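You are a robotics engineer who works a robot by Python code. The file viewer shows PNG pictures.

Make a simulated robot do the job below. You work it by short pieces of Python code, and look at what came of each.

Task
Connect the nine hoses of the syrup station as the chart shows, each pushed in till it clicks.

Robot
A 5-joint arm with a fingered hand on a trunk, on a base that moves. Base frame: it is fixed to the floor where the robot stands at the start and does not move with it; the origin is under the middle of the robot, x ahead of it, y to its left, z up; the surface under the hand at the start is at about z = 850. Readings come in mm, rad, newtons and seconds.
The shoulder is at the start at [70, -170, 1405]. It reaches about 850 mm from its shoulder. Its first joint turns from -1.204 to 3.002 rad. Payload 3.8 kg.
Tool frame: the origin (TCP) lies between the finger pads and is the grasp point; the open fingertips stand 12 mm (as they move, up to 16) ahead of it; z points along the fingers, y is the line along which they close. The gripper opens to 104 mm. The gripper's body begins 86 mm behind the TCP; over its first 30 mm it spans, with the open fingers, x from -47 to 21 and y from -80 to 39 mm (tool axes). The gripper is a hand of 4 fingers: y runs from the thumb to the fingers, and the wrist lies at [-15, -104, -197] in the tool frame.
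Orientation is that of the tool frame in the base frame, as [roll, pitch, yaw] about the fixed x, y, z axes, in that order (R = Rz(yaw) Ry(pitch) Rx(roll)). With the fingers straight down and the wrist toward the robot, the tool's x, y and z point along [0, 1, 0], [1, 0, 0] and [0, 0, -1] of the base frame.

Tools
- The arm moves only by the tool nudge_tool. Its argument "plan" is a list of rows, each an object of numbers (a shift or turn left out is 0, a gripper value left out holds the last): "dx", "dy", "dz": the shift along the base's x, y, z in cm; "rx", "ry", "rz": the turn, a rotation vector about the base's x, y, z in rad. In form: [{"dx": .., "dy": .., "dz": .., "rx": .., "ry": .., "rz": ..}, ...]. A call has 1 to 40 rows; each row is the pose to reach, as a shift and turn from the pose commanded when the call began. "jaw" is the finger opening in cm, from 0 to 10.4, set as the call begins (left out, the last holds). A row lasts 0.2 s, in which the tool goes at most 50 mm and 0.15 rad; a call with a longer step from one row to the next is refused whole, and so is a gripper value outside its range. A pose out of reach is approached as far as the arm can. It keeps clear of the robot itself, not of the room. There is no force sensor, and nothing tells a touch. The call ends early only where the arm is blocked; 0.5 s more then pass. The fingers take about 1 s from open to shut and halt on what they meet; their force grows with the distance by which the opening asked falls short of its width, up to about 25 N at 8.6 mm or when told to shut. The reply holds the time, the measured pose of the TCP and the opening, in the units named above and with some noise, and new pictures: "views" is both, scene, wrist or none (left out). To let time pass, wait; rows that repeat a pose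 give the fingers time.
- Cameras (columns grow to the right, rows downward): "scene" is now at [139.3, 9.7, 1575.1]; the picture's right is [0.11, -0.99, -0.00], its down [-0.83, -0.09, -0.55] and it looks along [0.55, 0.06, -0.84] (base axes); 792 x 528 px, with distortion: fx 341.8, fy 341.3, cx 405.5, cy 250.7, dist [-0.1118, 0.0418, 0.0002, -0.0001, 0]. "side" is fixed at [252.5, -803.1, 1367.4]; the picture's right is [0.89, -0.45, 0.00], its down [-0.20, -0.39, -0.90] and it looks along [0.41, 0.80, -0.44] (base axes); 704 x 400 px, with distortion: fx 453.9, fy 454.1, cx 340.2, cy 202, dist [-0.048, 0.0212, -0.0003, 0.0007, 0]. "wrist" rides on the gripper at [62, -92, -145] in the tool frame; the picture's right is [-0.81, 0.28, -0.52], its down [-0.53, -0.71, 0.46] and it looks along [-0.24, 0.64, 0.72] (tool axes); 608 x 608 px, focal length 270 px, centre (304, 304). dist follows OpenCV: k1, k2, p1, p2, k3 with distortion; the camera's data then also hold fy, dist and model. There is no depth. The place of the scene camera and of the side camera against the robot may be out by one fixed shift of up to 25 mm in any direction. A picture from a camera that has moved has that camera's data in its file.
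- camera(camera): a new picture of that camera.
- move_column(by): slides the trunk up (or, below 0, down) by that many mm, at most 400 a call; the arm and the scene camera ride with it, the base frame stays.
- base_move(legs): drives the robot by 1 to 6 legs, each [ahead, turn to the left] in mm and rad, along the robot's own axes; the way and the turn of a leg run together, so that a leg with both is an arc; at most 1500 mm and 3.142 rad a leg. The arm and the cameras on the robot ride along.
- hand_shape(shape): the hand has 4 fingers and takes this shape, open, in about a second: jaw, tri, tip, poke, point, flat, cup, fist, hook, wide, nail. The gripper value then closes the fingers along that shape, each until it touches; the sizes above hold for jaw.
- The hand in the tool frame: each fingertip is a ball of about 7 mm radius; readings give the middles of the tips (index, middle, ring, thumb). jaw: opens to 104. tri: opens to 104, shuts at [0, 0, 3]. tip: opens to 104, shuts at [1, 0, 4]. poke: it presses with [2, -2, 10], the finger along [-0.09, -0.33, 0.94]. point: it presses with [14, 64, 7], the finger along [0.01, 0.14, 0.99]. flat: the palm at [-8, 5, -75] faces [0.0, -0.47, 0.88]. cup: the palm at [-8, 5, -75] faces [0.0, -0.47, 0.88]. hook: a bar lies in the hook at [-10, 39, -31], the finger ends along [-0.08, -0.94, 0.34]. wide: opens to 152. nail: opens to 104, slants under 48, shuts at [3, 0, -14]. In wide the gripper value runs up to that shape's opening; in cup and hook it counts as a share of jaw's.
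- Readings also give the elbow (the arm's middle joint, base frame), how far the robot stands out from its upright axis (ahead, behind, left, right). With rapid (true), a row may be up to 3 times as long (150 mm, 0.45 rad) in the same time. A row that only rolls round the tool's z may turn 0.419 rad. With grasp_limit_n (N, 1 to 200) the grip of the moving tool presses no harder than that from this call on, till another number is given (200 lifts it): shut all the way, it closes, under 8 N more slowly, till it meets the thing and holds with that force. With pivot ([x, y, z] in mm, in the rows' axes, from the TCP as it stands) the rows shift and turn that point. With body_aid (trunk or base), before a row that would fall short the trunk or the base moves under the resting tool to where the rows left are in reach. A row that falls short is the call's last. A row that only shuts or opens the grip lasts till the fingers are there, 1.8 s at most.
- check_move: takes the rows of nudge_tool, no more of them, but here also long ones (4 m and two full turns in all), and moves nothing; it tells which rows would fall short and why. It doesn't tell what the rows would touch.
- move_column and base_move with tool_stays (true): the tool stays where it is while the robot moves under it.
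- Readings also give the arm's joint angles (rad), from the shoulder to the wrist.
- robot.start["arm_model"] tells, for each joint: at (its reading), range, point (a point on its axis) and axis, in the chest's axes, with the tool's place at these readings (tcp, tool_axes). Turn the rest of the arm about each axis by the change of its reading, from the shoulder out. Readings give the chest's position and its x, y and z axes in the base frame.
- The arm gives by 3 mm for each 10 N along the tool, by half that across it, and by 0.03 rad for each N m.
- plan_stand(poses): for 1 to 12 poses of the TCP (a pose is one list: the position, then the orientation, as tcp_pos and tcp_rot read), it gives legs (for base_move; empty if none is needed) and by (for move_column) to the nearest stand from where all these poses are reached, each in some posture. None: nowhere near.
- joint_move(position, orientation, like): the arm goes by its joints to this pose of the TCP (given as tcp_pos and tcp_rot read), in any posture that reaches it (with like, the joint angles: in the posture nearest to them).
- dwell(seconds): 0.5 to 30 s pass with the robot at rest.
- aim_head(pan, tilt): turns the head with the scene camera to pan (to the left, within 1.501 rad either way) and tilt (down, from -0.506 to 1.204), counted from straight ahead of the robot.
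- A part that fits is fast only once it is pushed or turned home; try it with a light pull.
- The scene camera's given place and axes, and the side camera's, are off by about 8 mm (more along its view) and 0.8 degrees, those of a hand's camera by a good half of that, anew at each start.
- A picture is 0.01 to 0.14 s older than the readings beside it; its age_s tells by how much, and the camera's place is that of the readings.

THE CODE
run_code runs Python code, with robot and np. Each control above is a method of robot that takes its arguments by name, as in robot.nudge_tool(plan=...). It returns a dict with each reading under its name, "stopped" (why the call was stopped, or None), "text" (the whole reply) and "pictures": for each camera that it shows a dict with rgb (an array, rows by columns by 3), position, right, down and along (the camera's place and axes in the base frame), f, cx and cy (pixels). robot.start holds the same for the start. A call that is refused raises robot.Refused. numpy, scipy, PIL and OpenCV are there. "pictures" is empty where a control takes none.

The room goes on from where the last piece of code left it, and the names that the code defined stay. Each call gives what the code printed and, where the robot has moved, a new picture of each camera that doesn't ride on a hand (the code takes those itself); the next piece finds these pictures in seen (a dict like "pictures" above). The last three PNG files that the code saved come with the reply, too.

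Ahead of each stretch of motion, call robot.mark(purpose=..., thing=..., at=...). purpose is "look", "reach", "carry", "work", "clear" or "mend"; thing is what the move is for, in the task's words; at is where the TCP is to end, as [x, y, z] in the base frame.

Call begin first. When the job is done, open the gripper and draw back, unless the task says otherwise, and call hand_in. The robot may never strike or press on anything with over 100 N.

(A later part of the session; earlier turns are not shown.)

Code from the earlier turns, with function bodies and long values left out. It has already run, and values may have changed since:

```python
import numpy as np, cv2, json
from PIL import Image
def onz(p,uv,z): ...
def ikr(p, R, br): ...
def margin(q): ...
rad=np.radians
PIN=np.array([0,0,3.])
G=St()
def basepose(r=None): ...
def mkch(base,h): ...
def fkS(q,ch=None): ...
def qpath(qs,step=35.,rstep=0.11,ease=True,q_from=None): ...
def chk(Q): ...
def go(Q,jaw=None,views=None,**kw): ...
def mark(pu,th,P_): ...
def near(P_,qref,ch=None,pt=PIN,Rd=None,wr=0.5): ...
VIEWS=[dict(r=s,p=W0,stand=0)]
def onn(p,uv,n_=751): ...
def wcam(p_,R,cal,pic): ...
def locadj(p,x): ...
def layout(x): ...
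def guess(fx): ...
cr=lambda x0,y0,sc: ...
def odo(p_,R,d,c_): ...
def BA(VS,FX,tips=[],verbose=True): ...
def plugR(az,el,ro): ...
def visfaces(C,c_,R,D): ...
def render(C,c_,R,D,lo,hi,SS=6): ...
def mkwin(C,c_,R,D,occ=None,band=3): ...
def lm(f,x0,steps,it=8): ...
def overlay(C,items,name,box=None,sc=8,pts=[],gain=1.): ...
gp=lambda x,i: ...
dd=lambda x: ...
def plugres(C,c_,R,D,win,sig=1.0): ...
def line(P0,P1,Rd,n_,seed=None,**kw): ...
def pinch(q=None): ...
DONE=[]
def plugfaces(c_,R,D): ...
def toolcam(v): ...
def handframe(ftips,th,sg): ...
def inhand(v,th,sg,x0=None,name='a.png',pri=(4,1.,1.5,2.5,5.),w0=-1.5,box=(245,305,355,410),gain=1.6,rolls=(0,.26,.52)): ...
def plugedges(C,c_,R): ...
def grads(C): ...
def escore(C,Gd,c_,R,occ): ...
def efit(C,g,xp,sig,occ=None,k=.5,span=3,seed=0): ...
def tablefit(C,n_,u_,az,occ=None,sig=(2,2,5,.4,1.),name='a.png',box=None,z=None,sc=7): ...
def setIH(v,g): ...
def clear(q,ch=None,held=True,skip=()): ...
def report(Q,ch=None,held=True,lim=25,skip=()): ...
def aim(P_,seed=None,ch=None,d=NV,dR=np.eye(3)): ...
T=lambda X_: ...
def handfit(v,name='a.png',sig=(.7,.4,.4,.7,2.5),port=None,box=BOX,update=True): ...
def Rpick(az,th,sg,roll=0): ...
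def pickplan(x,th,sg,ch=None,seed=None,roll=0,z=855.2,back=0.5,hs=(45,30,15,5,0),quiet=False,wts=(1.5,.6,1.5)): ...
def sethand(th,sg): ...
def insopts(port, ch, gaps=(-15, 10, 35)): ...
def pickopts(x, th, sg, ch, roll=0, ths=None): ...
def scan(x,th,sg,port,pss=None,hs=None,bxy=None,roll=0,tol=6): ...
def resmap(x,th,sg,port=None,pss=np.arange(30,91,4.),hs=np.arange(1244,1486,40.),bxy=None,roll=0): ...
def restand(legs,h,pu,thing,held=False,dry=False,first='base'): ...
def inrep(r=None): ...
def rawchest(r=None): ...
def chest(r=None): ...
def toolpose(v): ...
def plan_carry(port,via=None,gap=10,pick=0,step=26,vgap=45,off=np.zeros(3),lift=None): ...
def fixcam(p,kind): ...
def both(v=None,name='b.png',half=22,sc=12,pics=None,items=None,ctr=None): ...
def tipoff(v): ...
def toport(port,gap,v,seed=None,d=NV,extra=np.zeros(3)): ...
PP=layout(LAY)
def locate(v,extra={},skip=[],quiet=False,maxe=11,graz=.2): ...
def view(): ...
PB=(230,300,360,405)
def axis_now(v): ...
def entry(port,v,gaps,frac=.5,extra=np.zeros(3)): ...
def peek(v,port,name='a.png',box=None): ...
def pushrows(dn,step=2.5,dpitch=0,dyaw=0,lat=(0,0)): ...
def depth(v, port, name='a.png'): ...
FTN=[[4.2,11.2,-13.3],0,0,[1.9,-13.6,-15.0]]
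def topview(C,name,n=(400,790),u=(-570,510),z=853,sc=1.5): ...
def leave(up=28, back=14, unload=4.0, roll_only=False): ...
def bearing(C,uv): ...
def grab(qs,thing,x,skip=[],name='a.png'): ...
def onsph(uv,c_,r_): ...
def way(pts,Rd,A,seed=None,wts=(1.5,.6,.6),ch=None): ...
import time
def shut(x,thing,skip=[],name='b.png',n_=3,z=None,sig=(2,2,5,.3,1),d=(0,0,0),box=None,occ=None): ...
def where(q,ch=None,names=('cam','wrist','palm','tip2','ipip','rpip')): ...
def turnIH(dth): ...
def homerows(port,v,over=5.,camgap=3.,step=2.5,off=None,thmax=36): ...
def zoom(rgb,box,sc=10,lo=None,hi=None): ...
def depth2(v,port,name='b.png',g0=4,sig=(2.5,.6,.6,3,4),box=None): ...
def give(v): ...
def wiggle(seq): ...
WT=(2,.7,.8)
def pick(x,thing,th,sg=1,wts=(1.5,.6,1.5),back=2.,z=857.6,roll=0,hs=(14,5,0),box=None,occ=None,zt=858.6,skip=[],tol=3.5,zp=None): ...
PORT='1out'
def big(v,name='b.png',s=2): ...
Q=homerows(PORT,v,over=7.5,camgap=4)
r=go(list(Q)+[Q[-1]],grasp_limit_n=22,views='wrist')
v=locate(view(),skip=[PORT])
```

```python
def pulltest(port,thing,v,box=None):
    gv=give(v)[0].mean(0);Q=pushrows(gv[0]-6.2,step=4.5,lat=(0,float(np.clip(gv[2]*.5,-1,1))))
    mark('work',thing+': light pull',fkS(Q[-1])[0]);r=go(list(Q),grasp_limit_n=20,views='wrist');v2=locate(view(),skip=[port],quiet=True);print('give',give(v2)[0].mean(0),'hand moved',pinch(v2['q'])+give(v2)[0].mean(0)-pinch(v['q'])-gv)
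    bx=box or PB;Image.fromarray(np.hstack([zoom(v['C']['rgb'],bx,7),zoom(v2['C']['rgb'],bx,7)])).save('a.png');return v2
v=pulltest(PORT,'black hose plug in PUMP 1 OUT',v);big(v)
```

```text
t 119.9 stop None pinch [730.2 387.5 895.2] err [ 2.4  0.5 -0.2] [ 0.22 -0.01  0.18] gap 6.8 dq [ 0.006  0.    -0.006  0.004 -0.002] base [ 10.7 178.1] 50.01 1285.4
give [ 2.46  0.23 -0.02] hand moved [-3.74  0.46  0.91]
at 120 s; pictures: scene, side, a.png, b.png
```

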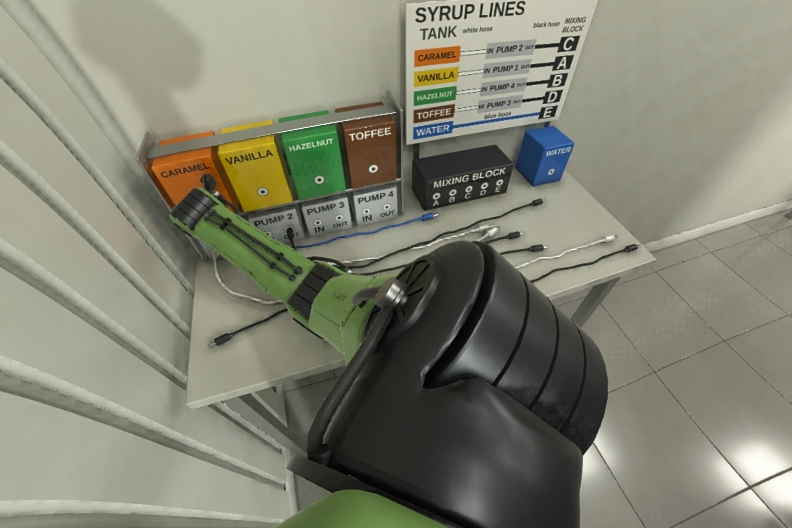

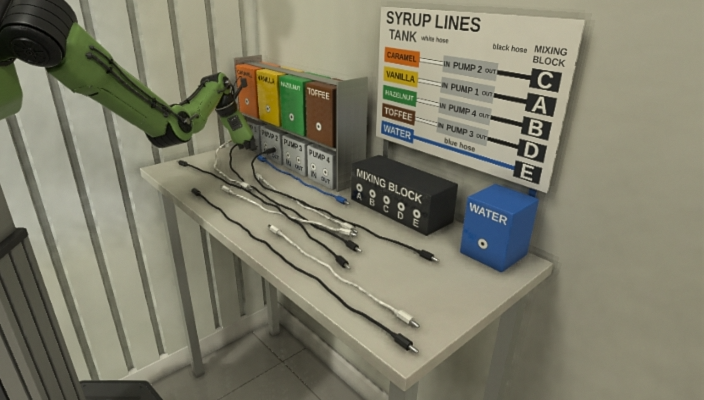

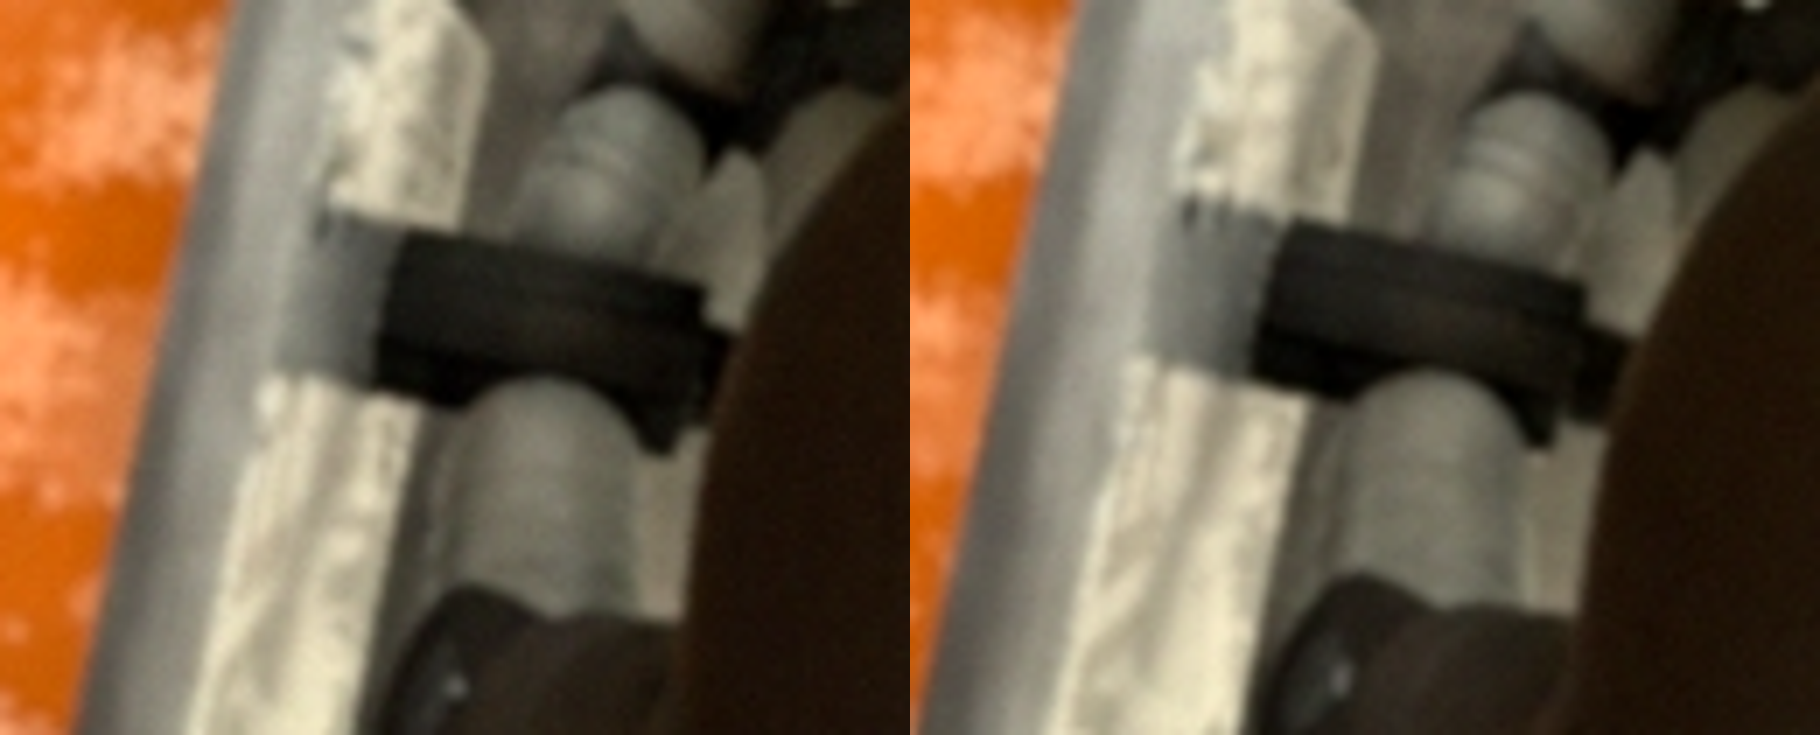

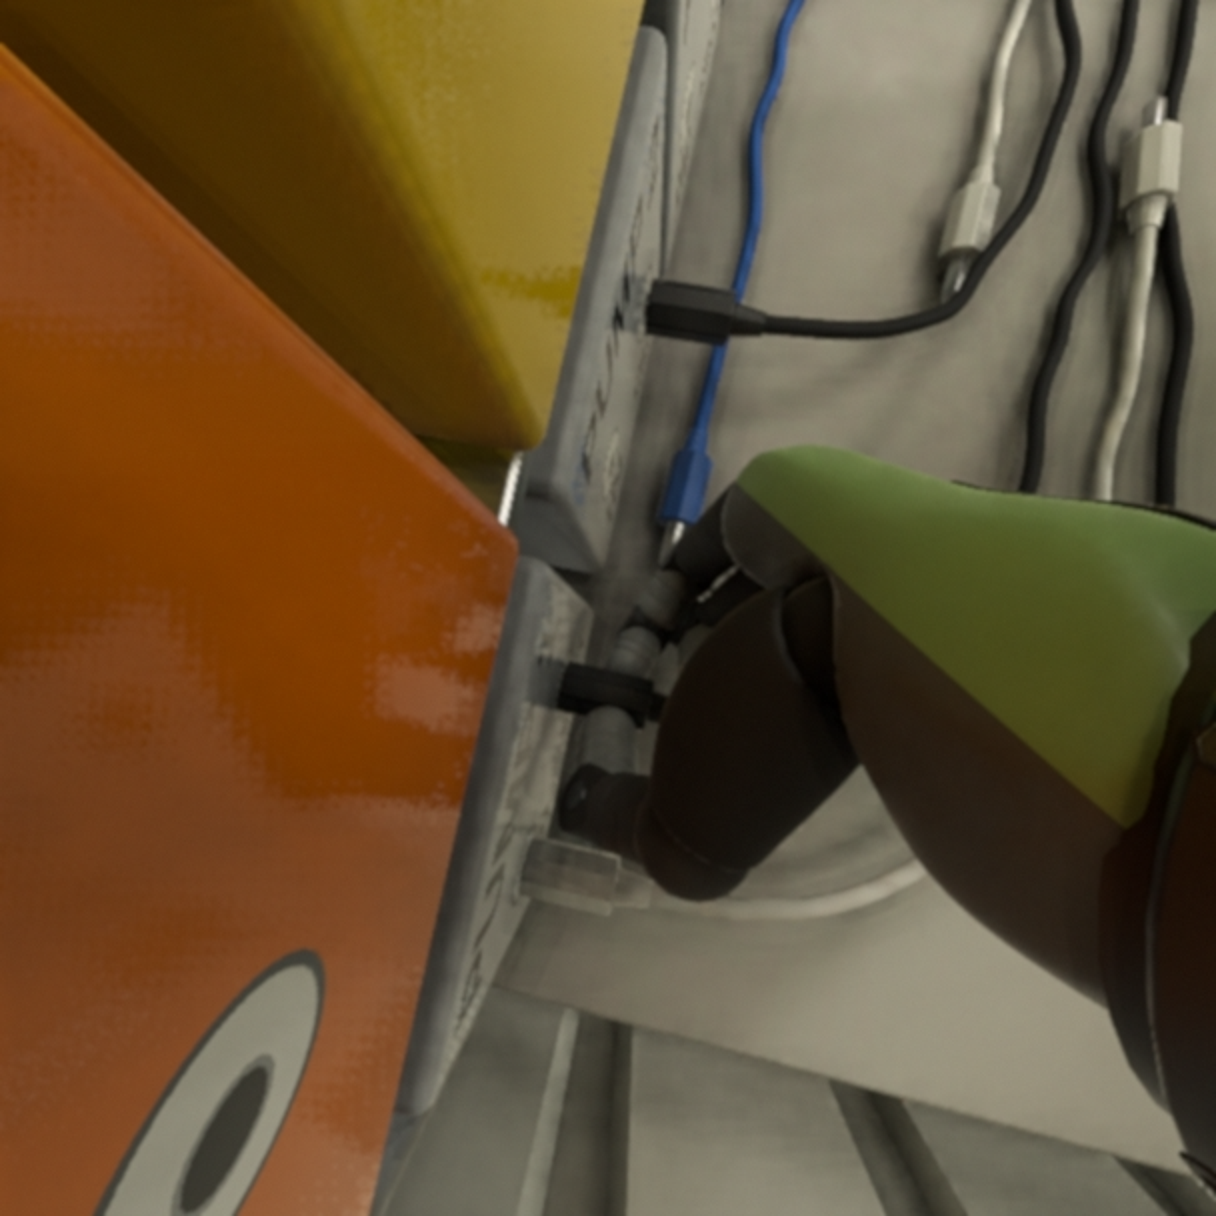

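```python
DONE.append('1out')
def tops(v=None,n=(400,790),u=(-570,510),sc=1.5,name='a.png',z=855,kinds='SD'):
    L=[topview(fixcam(seen[{'S':'scene','D':'side'}[k]],k),None,n=n,u=u,sc=sc,z=z) for k in kinds]
    if v is not None: L.append(topview(v['C'],None,n=n,u=u,sc=sc,z=z))
    Image.fromarray(np.vstack(L)).save(name)
tops(v)
```

```text
at 120 s; pictures: a.png
```

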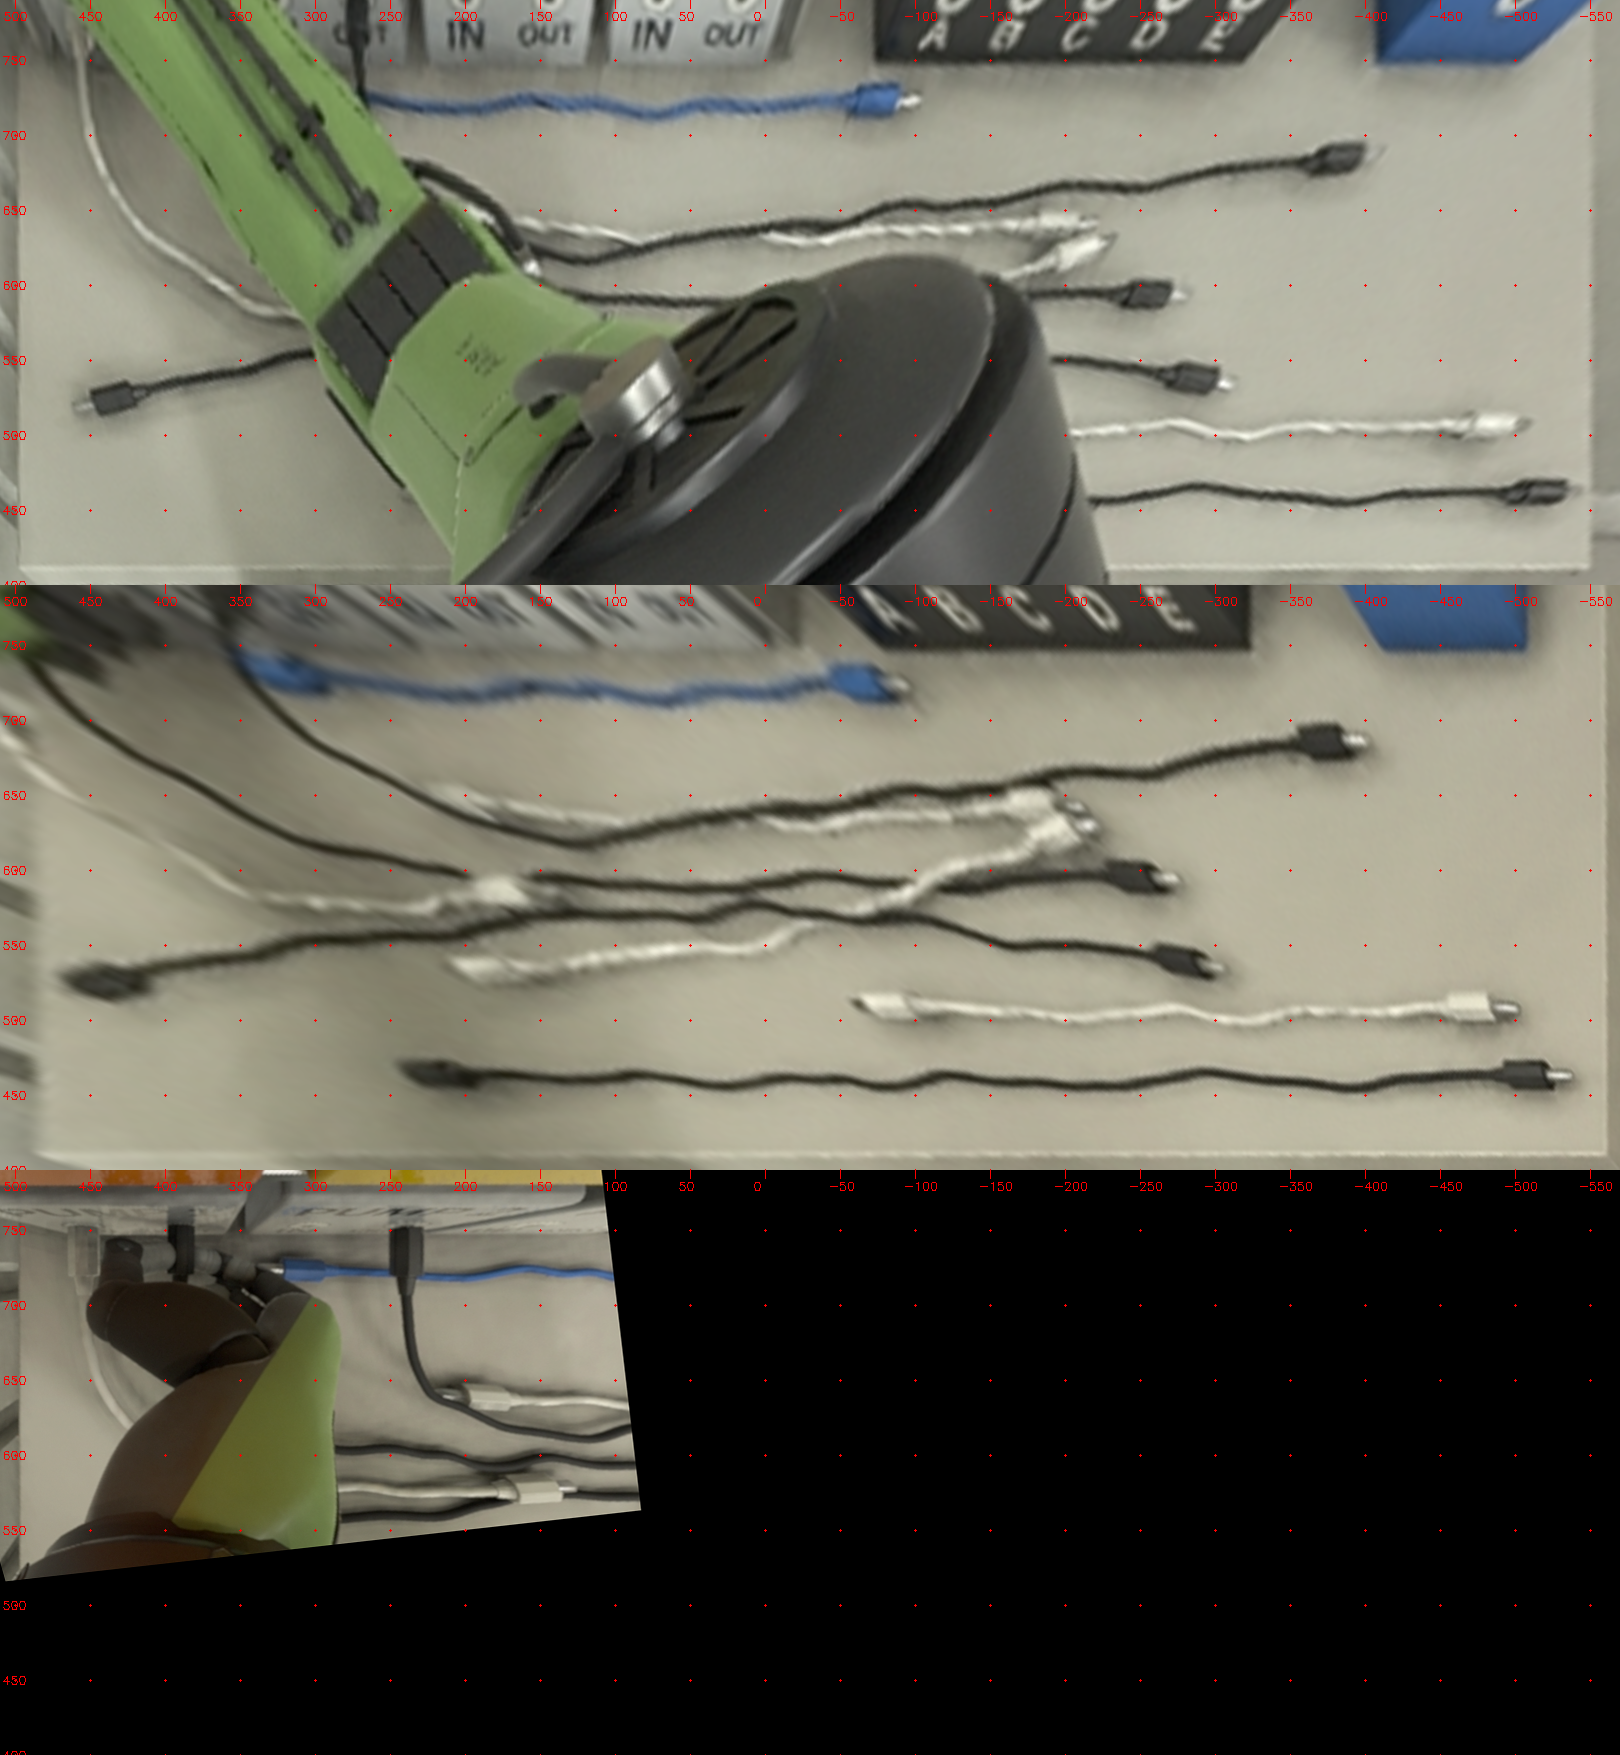

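```python
QL=leave(up=30,back=16,unload=3.5);SV=(G.c.copy(),G.Rp.copy())
Image.fromarray(np.vstack([topview(v_['C'],None,n=(430,680),u=(0,470),sc=3,z=858) for v_ in (VIEWS[-8],VIEWS[24])])).save('a.png')
xW3=np.array([529,198,92.])
resmap(xW3,31,1,'2in',pss=np.arange(58,91,4.),hs=np.arange(1205,1486,40.))
```

```text
58       62       66       70       74       78       82       86       90
 1205     ./.      ./.      ./.      ./.      ./.      ./.      ./.      ./.      ./.  
 1245     ./.      ./.      ./.      ./.      ./.      ./.      ./.      ./.      ./.  
 1285     ./20     ./15     ./.      ./.      ./.      ./.      ./.      ./.      ./.  
 1325  15.7/22  20.7/17     ./12     ./6      ./1      ./.      ./.      ./.      ./.  
 1365  13.0/24  17.1/19  21.0/14  24.5/9      ./4      ./-1     ./-6     ./-11    ./-15
 1405  11.5/26  15.0/22  18.3/17  21.5/12  24.4/7   27.0/3      ./-1     ./80     ./73 
 1445  10.3/29  13.5/25  16.5/21  19.4/16  22.2/12  24.7/9   27.0/.   29.0/.   30.8/.  
 1485   9.4/.   12.2/.   15.1/.   17.8/.   20.4/.   22.8/.   25.0/.   27.1/.   28.9/.
at 120 s; pictures: a.png
```

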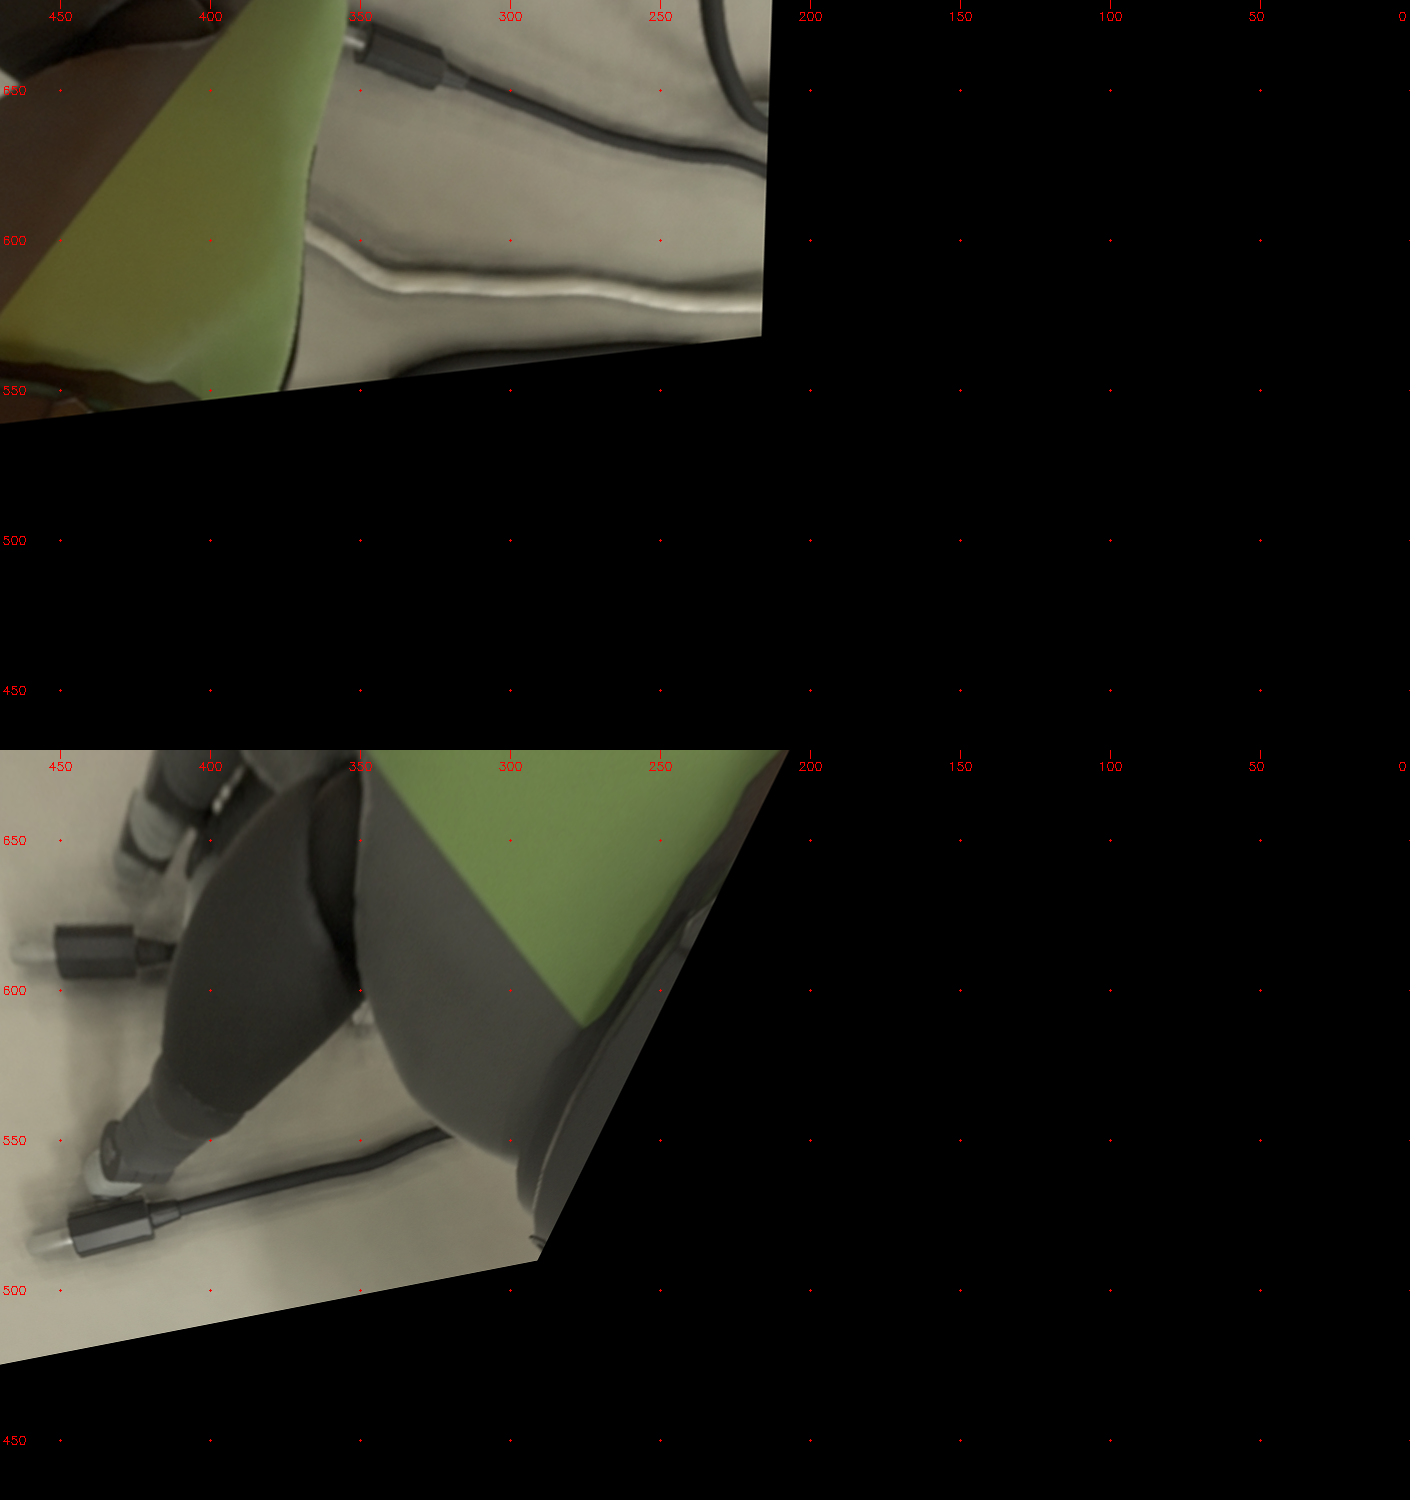

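```python
def grid(nb=np.arange(-160,291,30.),ub=np.arange(-700,201,30.),ps=np.arange(-60,131,3.),hs=np.arange(1205,1486,40.)):
    g_=np.array(np.meshgrid(nb,ub,rad(ps),hs,indexing='ij')).reshape(4,-1).T;return g_
def ikst(S,Pt,Rw,br=0):
    c,s=np.cos(S[:,2]),np.sin(S[:,2]);Rc=np.zeros((len(S),3,3));Rc[:,0,0]=c;Rc[:,1,1]=c;Rc[:,1,0]=s;Rc[:,0,1]=-s;Rc[:,2,2]=1
    d=Pt-S[:,[0,1,3]];q,res,ok=ikr(np.einsum('nji,nj->ni',Rc,d),np.einsum('nji,jk->nik',Rc,Rw),br);return q,np.degrees(res),ok
def pickok(S,x,th,sg,roll=0,tol=1.5,mg=.15,z=858,br=0):
    Rw=Rpick(x[2],th,sg,roll);q,res,ok=ikst(S,np.array([x[0],x[1],z])-Rw@PIN,Rw,br);return ok&(np.abs(res)<tol)&(margin(q)>mg),q,res
def insok(S,port,th,sg,r0,r1,mg=.12,br=0,n_=None):
    m_,F=handframe(FTN,rad(th),sg);tip=m_+30*F[:,0];good=np.ones(len(S),bool);rs=np.linspace(r0,r1,n_ or max(2,int((r1-r0)/8)+1));out=np.full(len(S),np.nan);qq=np.zeros((len(S),5))
    for gp_ in (25,-20):
        L=[]
        for ro in rs:
            Rw=plugR(0,0,rad(ro))@F.T;q,res,ok=ikst(S,PP[port]-[gp_,0,0]-Rw@tip,Rw,br);L.append((q,res,ok&(margin(q)>mg)))
        hit=np.zeros(len(S),bool)
        for i in range(len(rs)-1):
            h_=L[i][2]&L[i+1][2]&(L[i][1]*L[i+1][1]<=0)&~hit;t=L[i][1][h_]/(L[i][1][h_]-L[i+1][1][h_]);out[h_]=rs[i]+t*(rs[i+1]-rs[i]);qq[h_]=L[i][0][h_];hit|=h_
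        good&=hit
    return good,out,qq
def wrap(a): return (a+np.pi)%(2*np.pi)-np.pi
def mcost(S,b0=None,h0=None):
    if b0 is None: b0,h0=basepose()
    d=S[:,:2]-b0[:2];L=np.hypot(*d.T);an=np.arctan2(d[:,1],d[:,0]);best=None
    for a_ in (an,an+np.pi):
        c=np.abs(wrap(a_-b0[2]))+np.abs(wrap(S[:,2]-a_));best=c if best is None else np.minimum(best,c)
    best=np.where(L<5,np.abs(wrap(S[:,2]-b0[2])),best);return L+400*best+.4*np.abs(S[:,3]-h0)+np.where(L<5,0,40)
def show(S,cost,*cols,k=14):
    for i in np.argsort(cost)[:k]: print('n%5.0f u%5.0f psi%4.0f h%5.0f cost%5.0f'%(S[i,0],S[i,1],np.degrees(S[i,2]),S[i,3],cost[i]),*[np.round(c[i],2 if np.ndim(c[i]) else 1) for c in cols])
b0,h0=basepose()
S=grid(nb=b0[0]+np.arange(-240,281,20.),ub=b0[1]+np.arange(-400,21,20.),ps=np.arange(20,111,2.),hs=h0+np.arange(-80,201,40.));t0=time.time()
ok,q,res=pickok(S,xW3,31,1,tol=2.5);S1=S[ok];q1=q[ok];r1=res[ok];print(len(S),len(S1),time.time()-t0)
show(S1,mcost(S1),r1,q1,k=8)
ok2,ro,qq=insok(S1,'2in',31,1,-12,9);print(ok2.sum());show(S1[ok2],mcost(S1[ok2]),r1[ok2],ro[ok2],q1[ok2],qq[ok2])
```

```text
218592 12915 0.5009262561798096
n   11 u  178 psi  46 h 1285 cost   28 1.5 [-0.64  0.92  2.09 -0.77  1.89]
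n   11 u  178 psi  44 h 1285 cost   42 -1.2 [-0.57  0.86  2.09 -0.78  1.79]
n   11 u  178 psi  46 h 1325 cost   44 1.3 [-0.57  0.76  1.96 -0.68  1.72]
n   11 u  178 psi  44 h 1245 cost   58 -1.0 [-0.63  1.06  2.2  -0.86  1.99]
n   11 u  178 psi  44 h 1325 cost   58 -0.8 [-0.52  0.72  1.96 -0.69  1.64]
n   11 u  178 psi  46 h 1365 cost   60 1.3 [-0.52  0.64  1.82 -0.58  1.59]
n   11 u  178 psi  44 h 1365 cost   74 -0.4 [-0.47  0.61  1.82 -0.59  1.53]
n   11 u  178 psi  46 h 1405 cost   76 1.4 [-0.46  0.55  1.67 -0.46  1.49]
0
at 120 s; pictures: none, as the robot has not moved
```

```python
S=grid(nb=b0[0]+np.arange(-300,281,20.),ub=b0[1]+np.arange(-700,21,20.),ps=np.arange(30,121,2.),hs=h0+np.arange(-80,201,40.))
ok,q,res=pickok(S,xW3,31,1,tol=16);S1=S[ok];q1=q[ok];r1=res[ok]
ok2,ro,qq=insok(S1,'2in',31,1,-12,10);print(ok2.sum());show(S1[ok2],mcost(S1[ok2])+40*np.abs(r1[ok2]),r1[ok2],ro[ok2],q1[ok2],qq[ok2])
print('W1L');xW1=np.array([638,192,85.])
ok,q,res=pickok(S,xW1,31,1,tol=16);S1=S[ok];q1=q[ok];r1=res[ok]
ok2,ro,qq=insok(S1,'2in',31,1,-12,10);print(ok2.sum());show(S1[ok2],mcost(S1[ok2])+40*np.abs(r1[ok2]),r1[ok2],ro[ok2],q1[ok2],qq[ok2],k=6)
print('ins only');ok2,ro,qq=insok(S,'2in',31,1,-12,9);S2=S[ok2];show(S2,mcost(S2),ro[ok2],qq[ok2],k=8)
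```

```text
0
W1L
5
n   11 u  178 psi  70 h 1365 cost  798 15.7 9.8 [-0.94  1.06  1.55 -0.49  2.55] [ 0.51  0.61  0.66 -1.58  2.71]
n   11 u  158 psi  72 h 1365 cost 1109 15.3 9.8 [-0.94  1.06  1.56 -0.52  2.57] [ 0.56  0.62  0.57 -1.55  2.72]
n   11 u  198 psi  68 h 1365 cost 1161 15.9 9.8 [-0.95  1.06  1.53 -0.45  2.52] [ 0.47  0.61  0.74 -1.6   2.7 ]
n   -9 u  178 psi  72 h 1365 cost 1563 15.5 9.1 [-0.96  1.08  1.47 -0.43  2.6 ] [ 0.61  0.65  0.44 -1.45  2.67]
n   -9 u  198 psi  70 h 1365 cost 1776 15.7 8.9 [-0.96  1.08  1.46 -0.4   2.57] [ 0.55  0.65  0.56 -1.49  2.67]
ins only
n   11 u  178 psi  72 h 1365 cost  186 7.2 [ 0.47  0.65  0.68 -1.59  2.72]
n   11 u  178 psi  78 h 1365 cost  227 -0.4 [ 0.31  0.77  0.75 -1.61  2.77]
n   -9 u  138 psi  74 h 1325 cost  268 9.0 [ 0.65  0.67  0.53 -1.58  2.67]
n   -9 u  138 psi  76 h 1325 cost  282 6.6 [ 0.59  0.71  0.57 -1.6   2.68]
n   31 u  198 psi  68 h 1365 cost  296 8.7 [ 0.39  0.6   0.88 -1.7   2.73]
n   -9 u  138 psi  78 h 1325 cost  296 4.1 [ 0.53  0.76  0.6  -1.61  2.69]
n  -29 u  118 psi  78 h 1285 cost  308 7.1 [ 0.71  0.76  0.46 -1.59  2.62]
n   -9 u  158 psi  72 h 1325 cost  308 8.7 [ 0.59  0.67  0.64 -1.63  2.66]
at 120 s; pictures: none, as the robot has not moved
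```

```python
def newch(legs=None,h=None):
    # after a base or trunk move: base place from the readings, averaged with the simulated legs
    c_,Rc=rawchest();b_=np.array([c_[0],c_[1],np.arctan2(Rc[1,0],Rc[0,0])]);old,ho=basepose()
    if not legs: b_=old
    G.ch=mkch(b_,c_[2] if h is not None else ho);print('stand',b_[:2].round(1),round(np.degrees(b_[2]),2),round(G.ch[0][2],1),'raw',c_.round(1))
print(G.ch, rawchest())
G.c,G.Rp=SV;G.ax=G.Rp[:,0];G.tip=G.c+28*G.ax
QL2=leave(up=26,back=30,unload=3.5)
Q0=np.vstack([QL2[:3],qpath(QL2[3:],q_from=QL2[2],step=16)]);report(Q0[3:],held=False);print([pinch(q).round().tolist() for q in Q0])
ch2=mkch(b0,1365.4);restand([],1365.4,'reach','white hose plug',dry=Q0[-1])
qs=pickplan(xW3,31,1,ch=ch2,z=857.6,hs=(60,28,12,0),seed=np.array([-.52,.64,1.82,-.58,1.59]),wts=WT,back=2)
Q1=qpath([near(np.array([600,280,965.]),Q0[-1]*.5+qs[0]*.5,ch2)]+qs[:2],q_from=Q0[-1],step=38,rstep=.12);report(Q1,ch2,held=False);print(len(Q1),[(fkS(q,ch2)[0]).round().tolist() for q in Q1])
```

```text
(array([  10.7,  178.1, 1285.4]), array([[ 0.64, -0.77,  0.  ],
       [ 0.77,  0.64,  0.  ],
       [ 0.  ,  0.  ,  1.  ]])) (array([  14.06,  177.41, 1285.1 ]), array([[ 0.64, -0.77,  0.  ],
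       [ 0.77,  0.64, -0.  ],
       [-0.  ,  0.  ,  1.  ]]))
clear 1out/ttip:-2@0 1out/itip:-1@0 1out/rdip:2@0 1out/mdip:5@0 rack/tip2:9@0 rack/cam:9@0 rack/ttip:11@0 rack/itip:12@0 1out/idip:14@0 rack/idip:15@0 1out/tip2:19@0 rack/imid:20@0 | margin 0.27
[[731.0, 387.0, 895.0], [731.0, 387.0, 895.0], [731.0, 387.0, 895.0], [730.0, 384.0, 899.0], [725.0, 380.0, 905.0], [714.0, 376.0, 911.0], [705.0, 373.0, 915.0], [701.0, 372.0, 916.0]]
restand clear {'rack': (38, 'tip2'), '1out': (17, 'ttip')} end [ 10.7 178.1] 50.0
pick q [-0.61  0.77  1.82 -0.54  1.7 ] err roll,pitch,yaw [ 2.  -2.5  5.2] 0.23
clear  | margin 0.28
18 [[700.0, 375.0, 982.0], [689.0, 367.0, 979.0], [674.0, 355.0, 978.0], [659.0, 344.0, 978.0], [644.0, 332.0, 977.0], [629.0, 318.0, 973.0], [615.0, 303.0, 964.0], [602.0, 283.0, 950.0], [592.0, 261.0, 936.0], [584.0, 239.0, 925.0], [576.0, 220.0, 917.0], [567.0, 205.0, 911.0], [558.0, 195.0, 906.0], [549.0, 189.0, 903.0], [539.0, 190.0, 902.0], [530.0, 200.0, 903.0], [530.0, 200.0, 884.0], [530.0, 200.0, 871.0]]
at 120 s; pictures: none, as the robot has not moved
```

```python
print([ (np.round(rawchest(r_)[0],1).tolist(),round(float(np.degrees(np.arctan2(rawchest(r_)[1][1,0],rawchest(r_)[1][0,0]))),2)) for r_ in G.log[-12:]])
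mark('clear','black hose plug in PUMP 1 OUT',fkS(Q0[-1])[0]);r=go(Q0,jaw=2.5,grasp_limit_n=200)
restand([],1365.4,'reach','white hose plug');print(rawchest())
```

```text
[([8.2, 178.1, 1284.9], 50.01), ([8.0, 177.4, 1284.7], 50.01), ([7.5, 177.4, 1284.7], 50.02), ([7.8, 178.2, 1285.8], 50.02), ([12.5, 177.7, 1284.6], 49.96), ([10.4, 178.7, 1286.0], 50.01), ([10.2, 177.4, 1285.2], 50.01), ([10.7, 177.6, 1285.1], 50.01), ([10.6, 177.3, 1284.7], 50.01), ([10.9, 177.4, 1284.7], 50.01), ([9.0, 177.8, 1285.0], 50.02), ([14.1, 177.4, 1285.1], 49.96)]
t 121.8 stop None pinch [701.4 372.5 917.5] err [0.2 0.8 1.2] [ 0.06 -0.17 -0.02] gap 25.4 dq [-0.002  0.001  0.006 -0.003  0.001] base [ 10.7 178.1] 50.01 1285.4
restand clear {'rack': (38, 'tip2'), '1out': (17, 'ttip')} end [ 10.7 178.1] 50.0
t 123.3 stop None pinch [700.6 371.9 996.4] err [-0.7  0.3 80.1] [0.24 0.01 0.08] gap 25.4 dq [-0.001 -0.001  0.006 -0.005  0.001] base [ 10.7 178.1] 50.01 1285.4
(array([  11.59,  178.65, 1363.1 ]), array([[ 0.64, -0.77,  0.  ],
       [ 0.77,  0.64, -0.  ],
       [-0.  ,  0.  ,  1.  ]]))
at 123 s; pictures: scene, side
```

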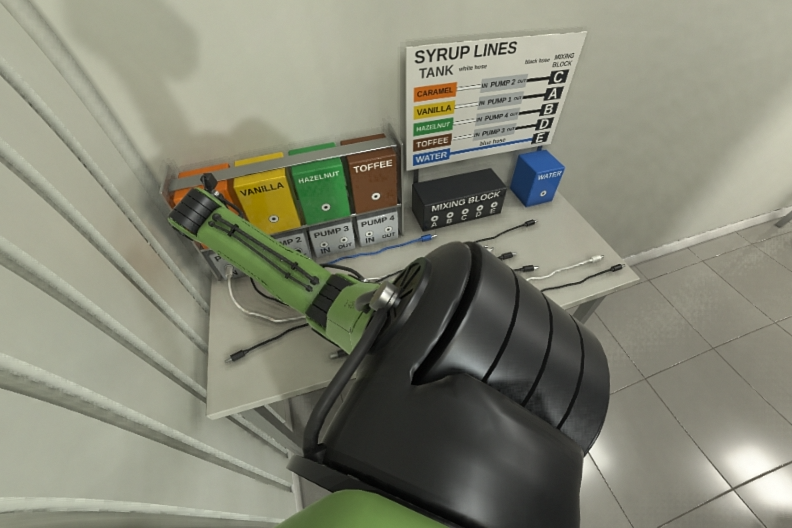

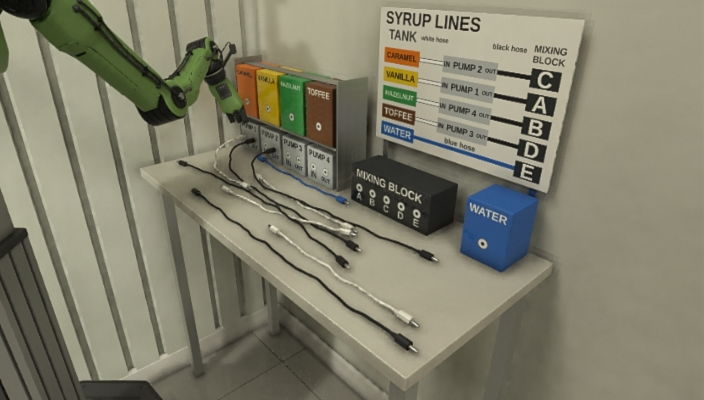

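```python
G.ch=mkch(b0,1364.4)
qs=pickplan(xW3,31,1,z=857.6,hs=(55,28,12,0),seed=np.array([-.52,.64,1.82,-.58,1.59]),wts=WT,back=2)
Q1=qpath([near(np.array([605,280,962.]),G.q*.5+qs[0]*.5)]+qs[:2],step=38,rstep=.125);print(len(Q1),chk(Q1))
mark('reach','white hose plug',fkS(qs[-1])[0]);r=go(Q1,views='wrist');v=locate(view());big(v)
x,g=tablefit(v['C'],*xW3[:3],None,box=None,name='a.png',sig=(3,3,5,.4,1))
```

```text
pick q [-0.61  0.77  1.83 -0.54  1.71] err roll,pitch,yaw [ 2.  -2.6  5.2] 0.23
17 every row is in reach
t 127.1 stop None pinch [528.4 195.7 886.9] err [-0.8 -0.4  1.3] [-0.09  0.04  0.05] gap 25.4 dq [-0.006  0.011  0.011 -0.009  0.009] base [ 10.7 178.1] 50.01 1364.4
rings ['2in', '3in', '3out', '4in', '4out'] maxres 0.03 d [ 0.8  0.3 -0.2 -0.4  0.3  0.1] pinch [529.4 196.1 887. ] off [0.3 0.  1.4]
table fit [520.2 193.4 105.3 857.9   0.2   0.4] 81.4
at 127 s; pictures: scene, side, b.png, a.png
```

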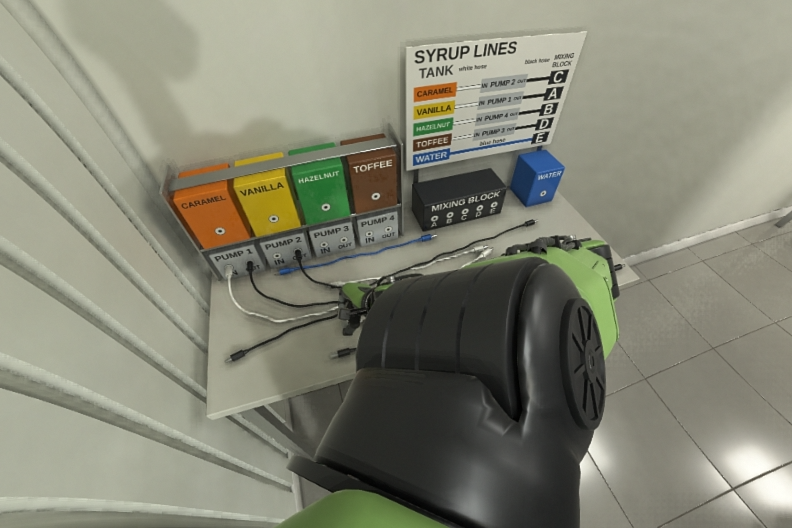

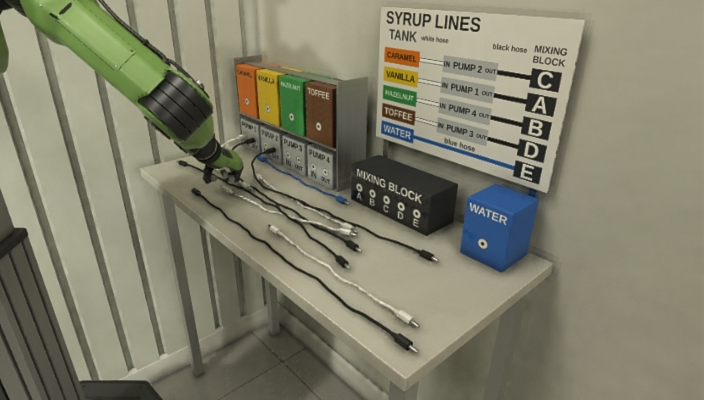

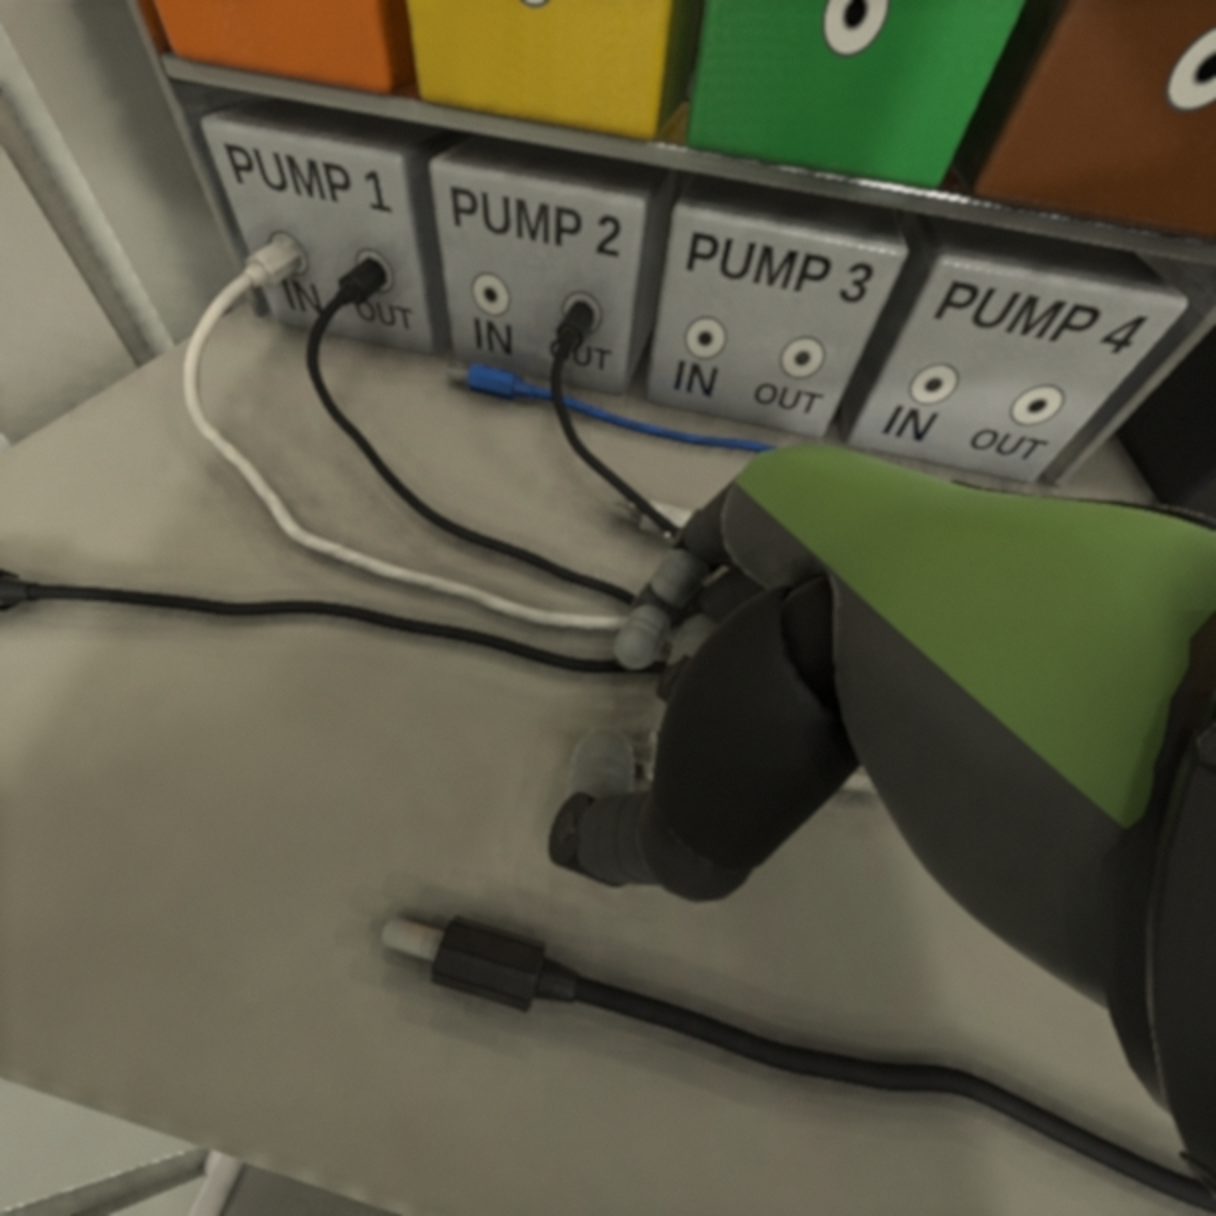

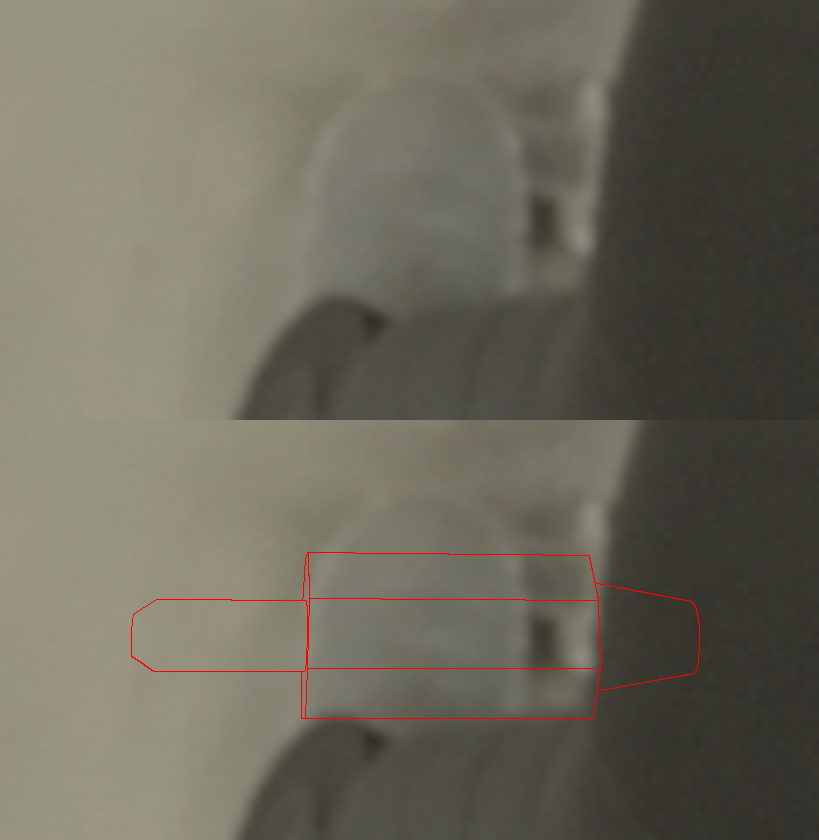

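```python
Image.fromarray(zoom(v['C']['rgb'],(290,345,350,405),14)).save('b.png')
tops(v,n=(470,660),u=(40,280),sc=4,z=860,kinds='D')
print(onz(v['C'],(324,371),865),onz(v['C'],(324,387),861),onz(v['C'],(430,394),853),onz(v['C'],(420,393),853))
```

```text
[529.2  183.73 865.  ] [520.49 181.46 861.  ] [538.45 109.73 853.  ] [537.29 116.56 853.  ]
at 127 s; pictures: b.png, a.png
```

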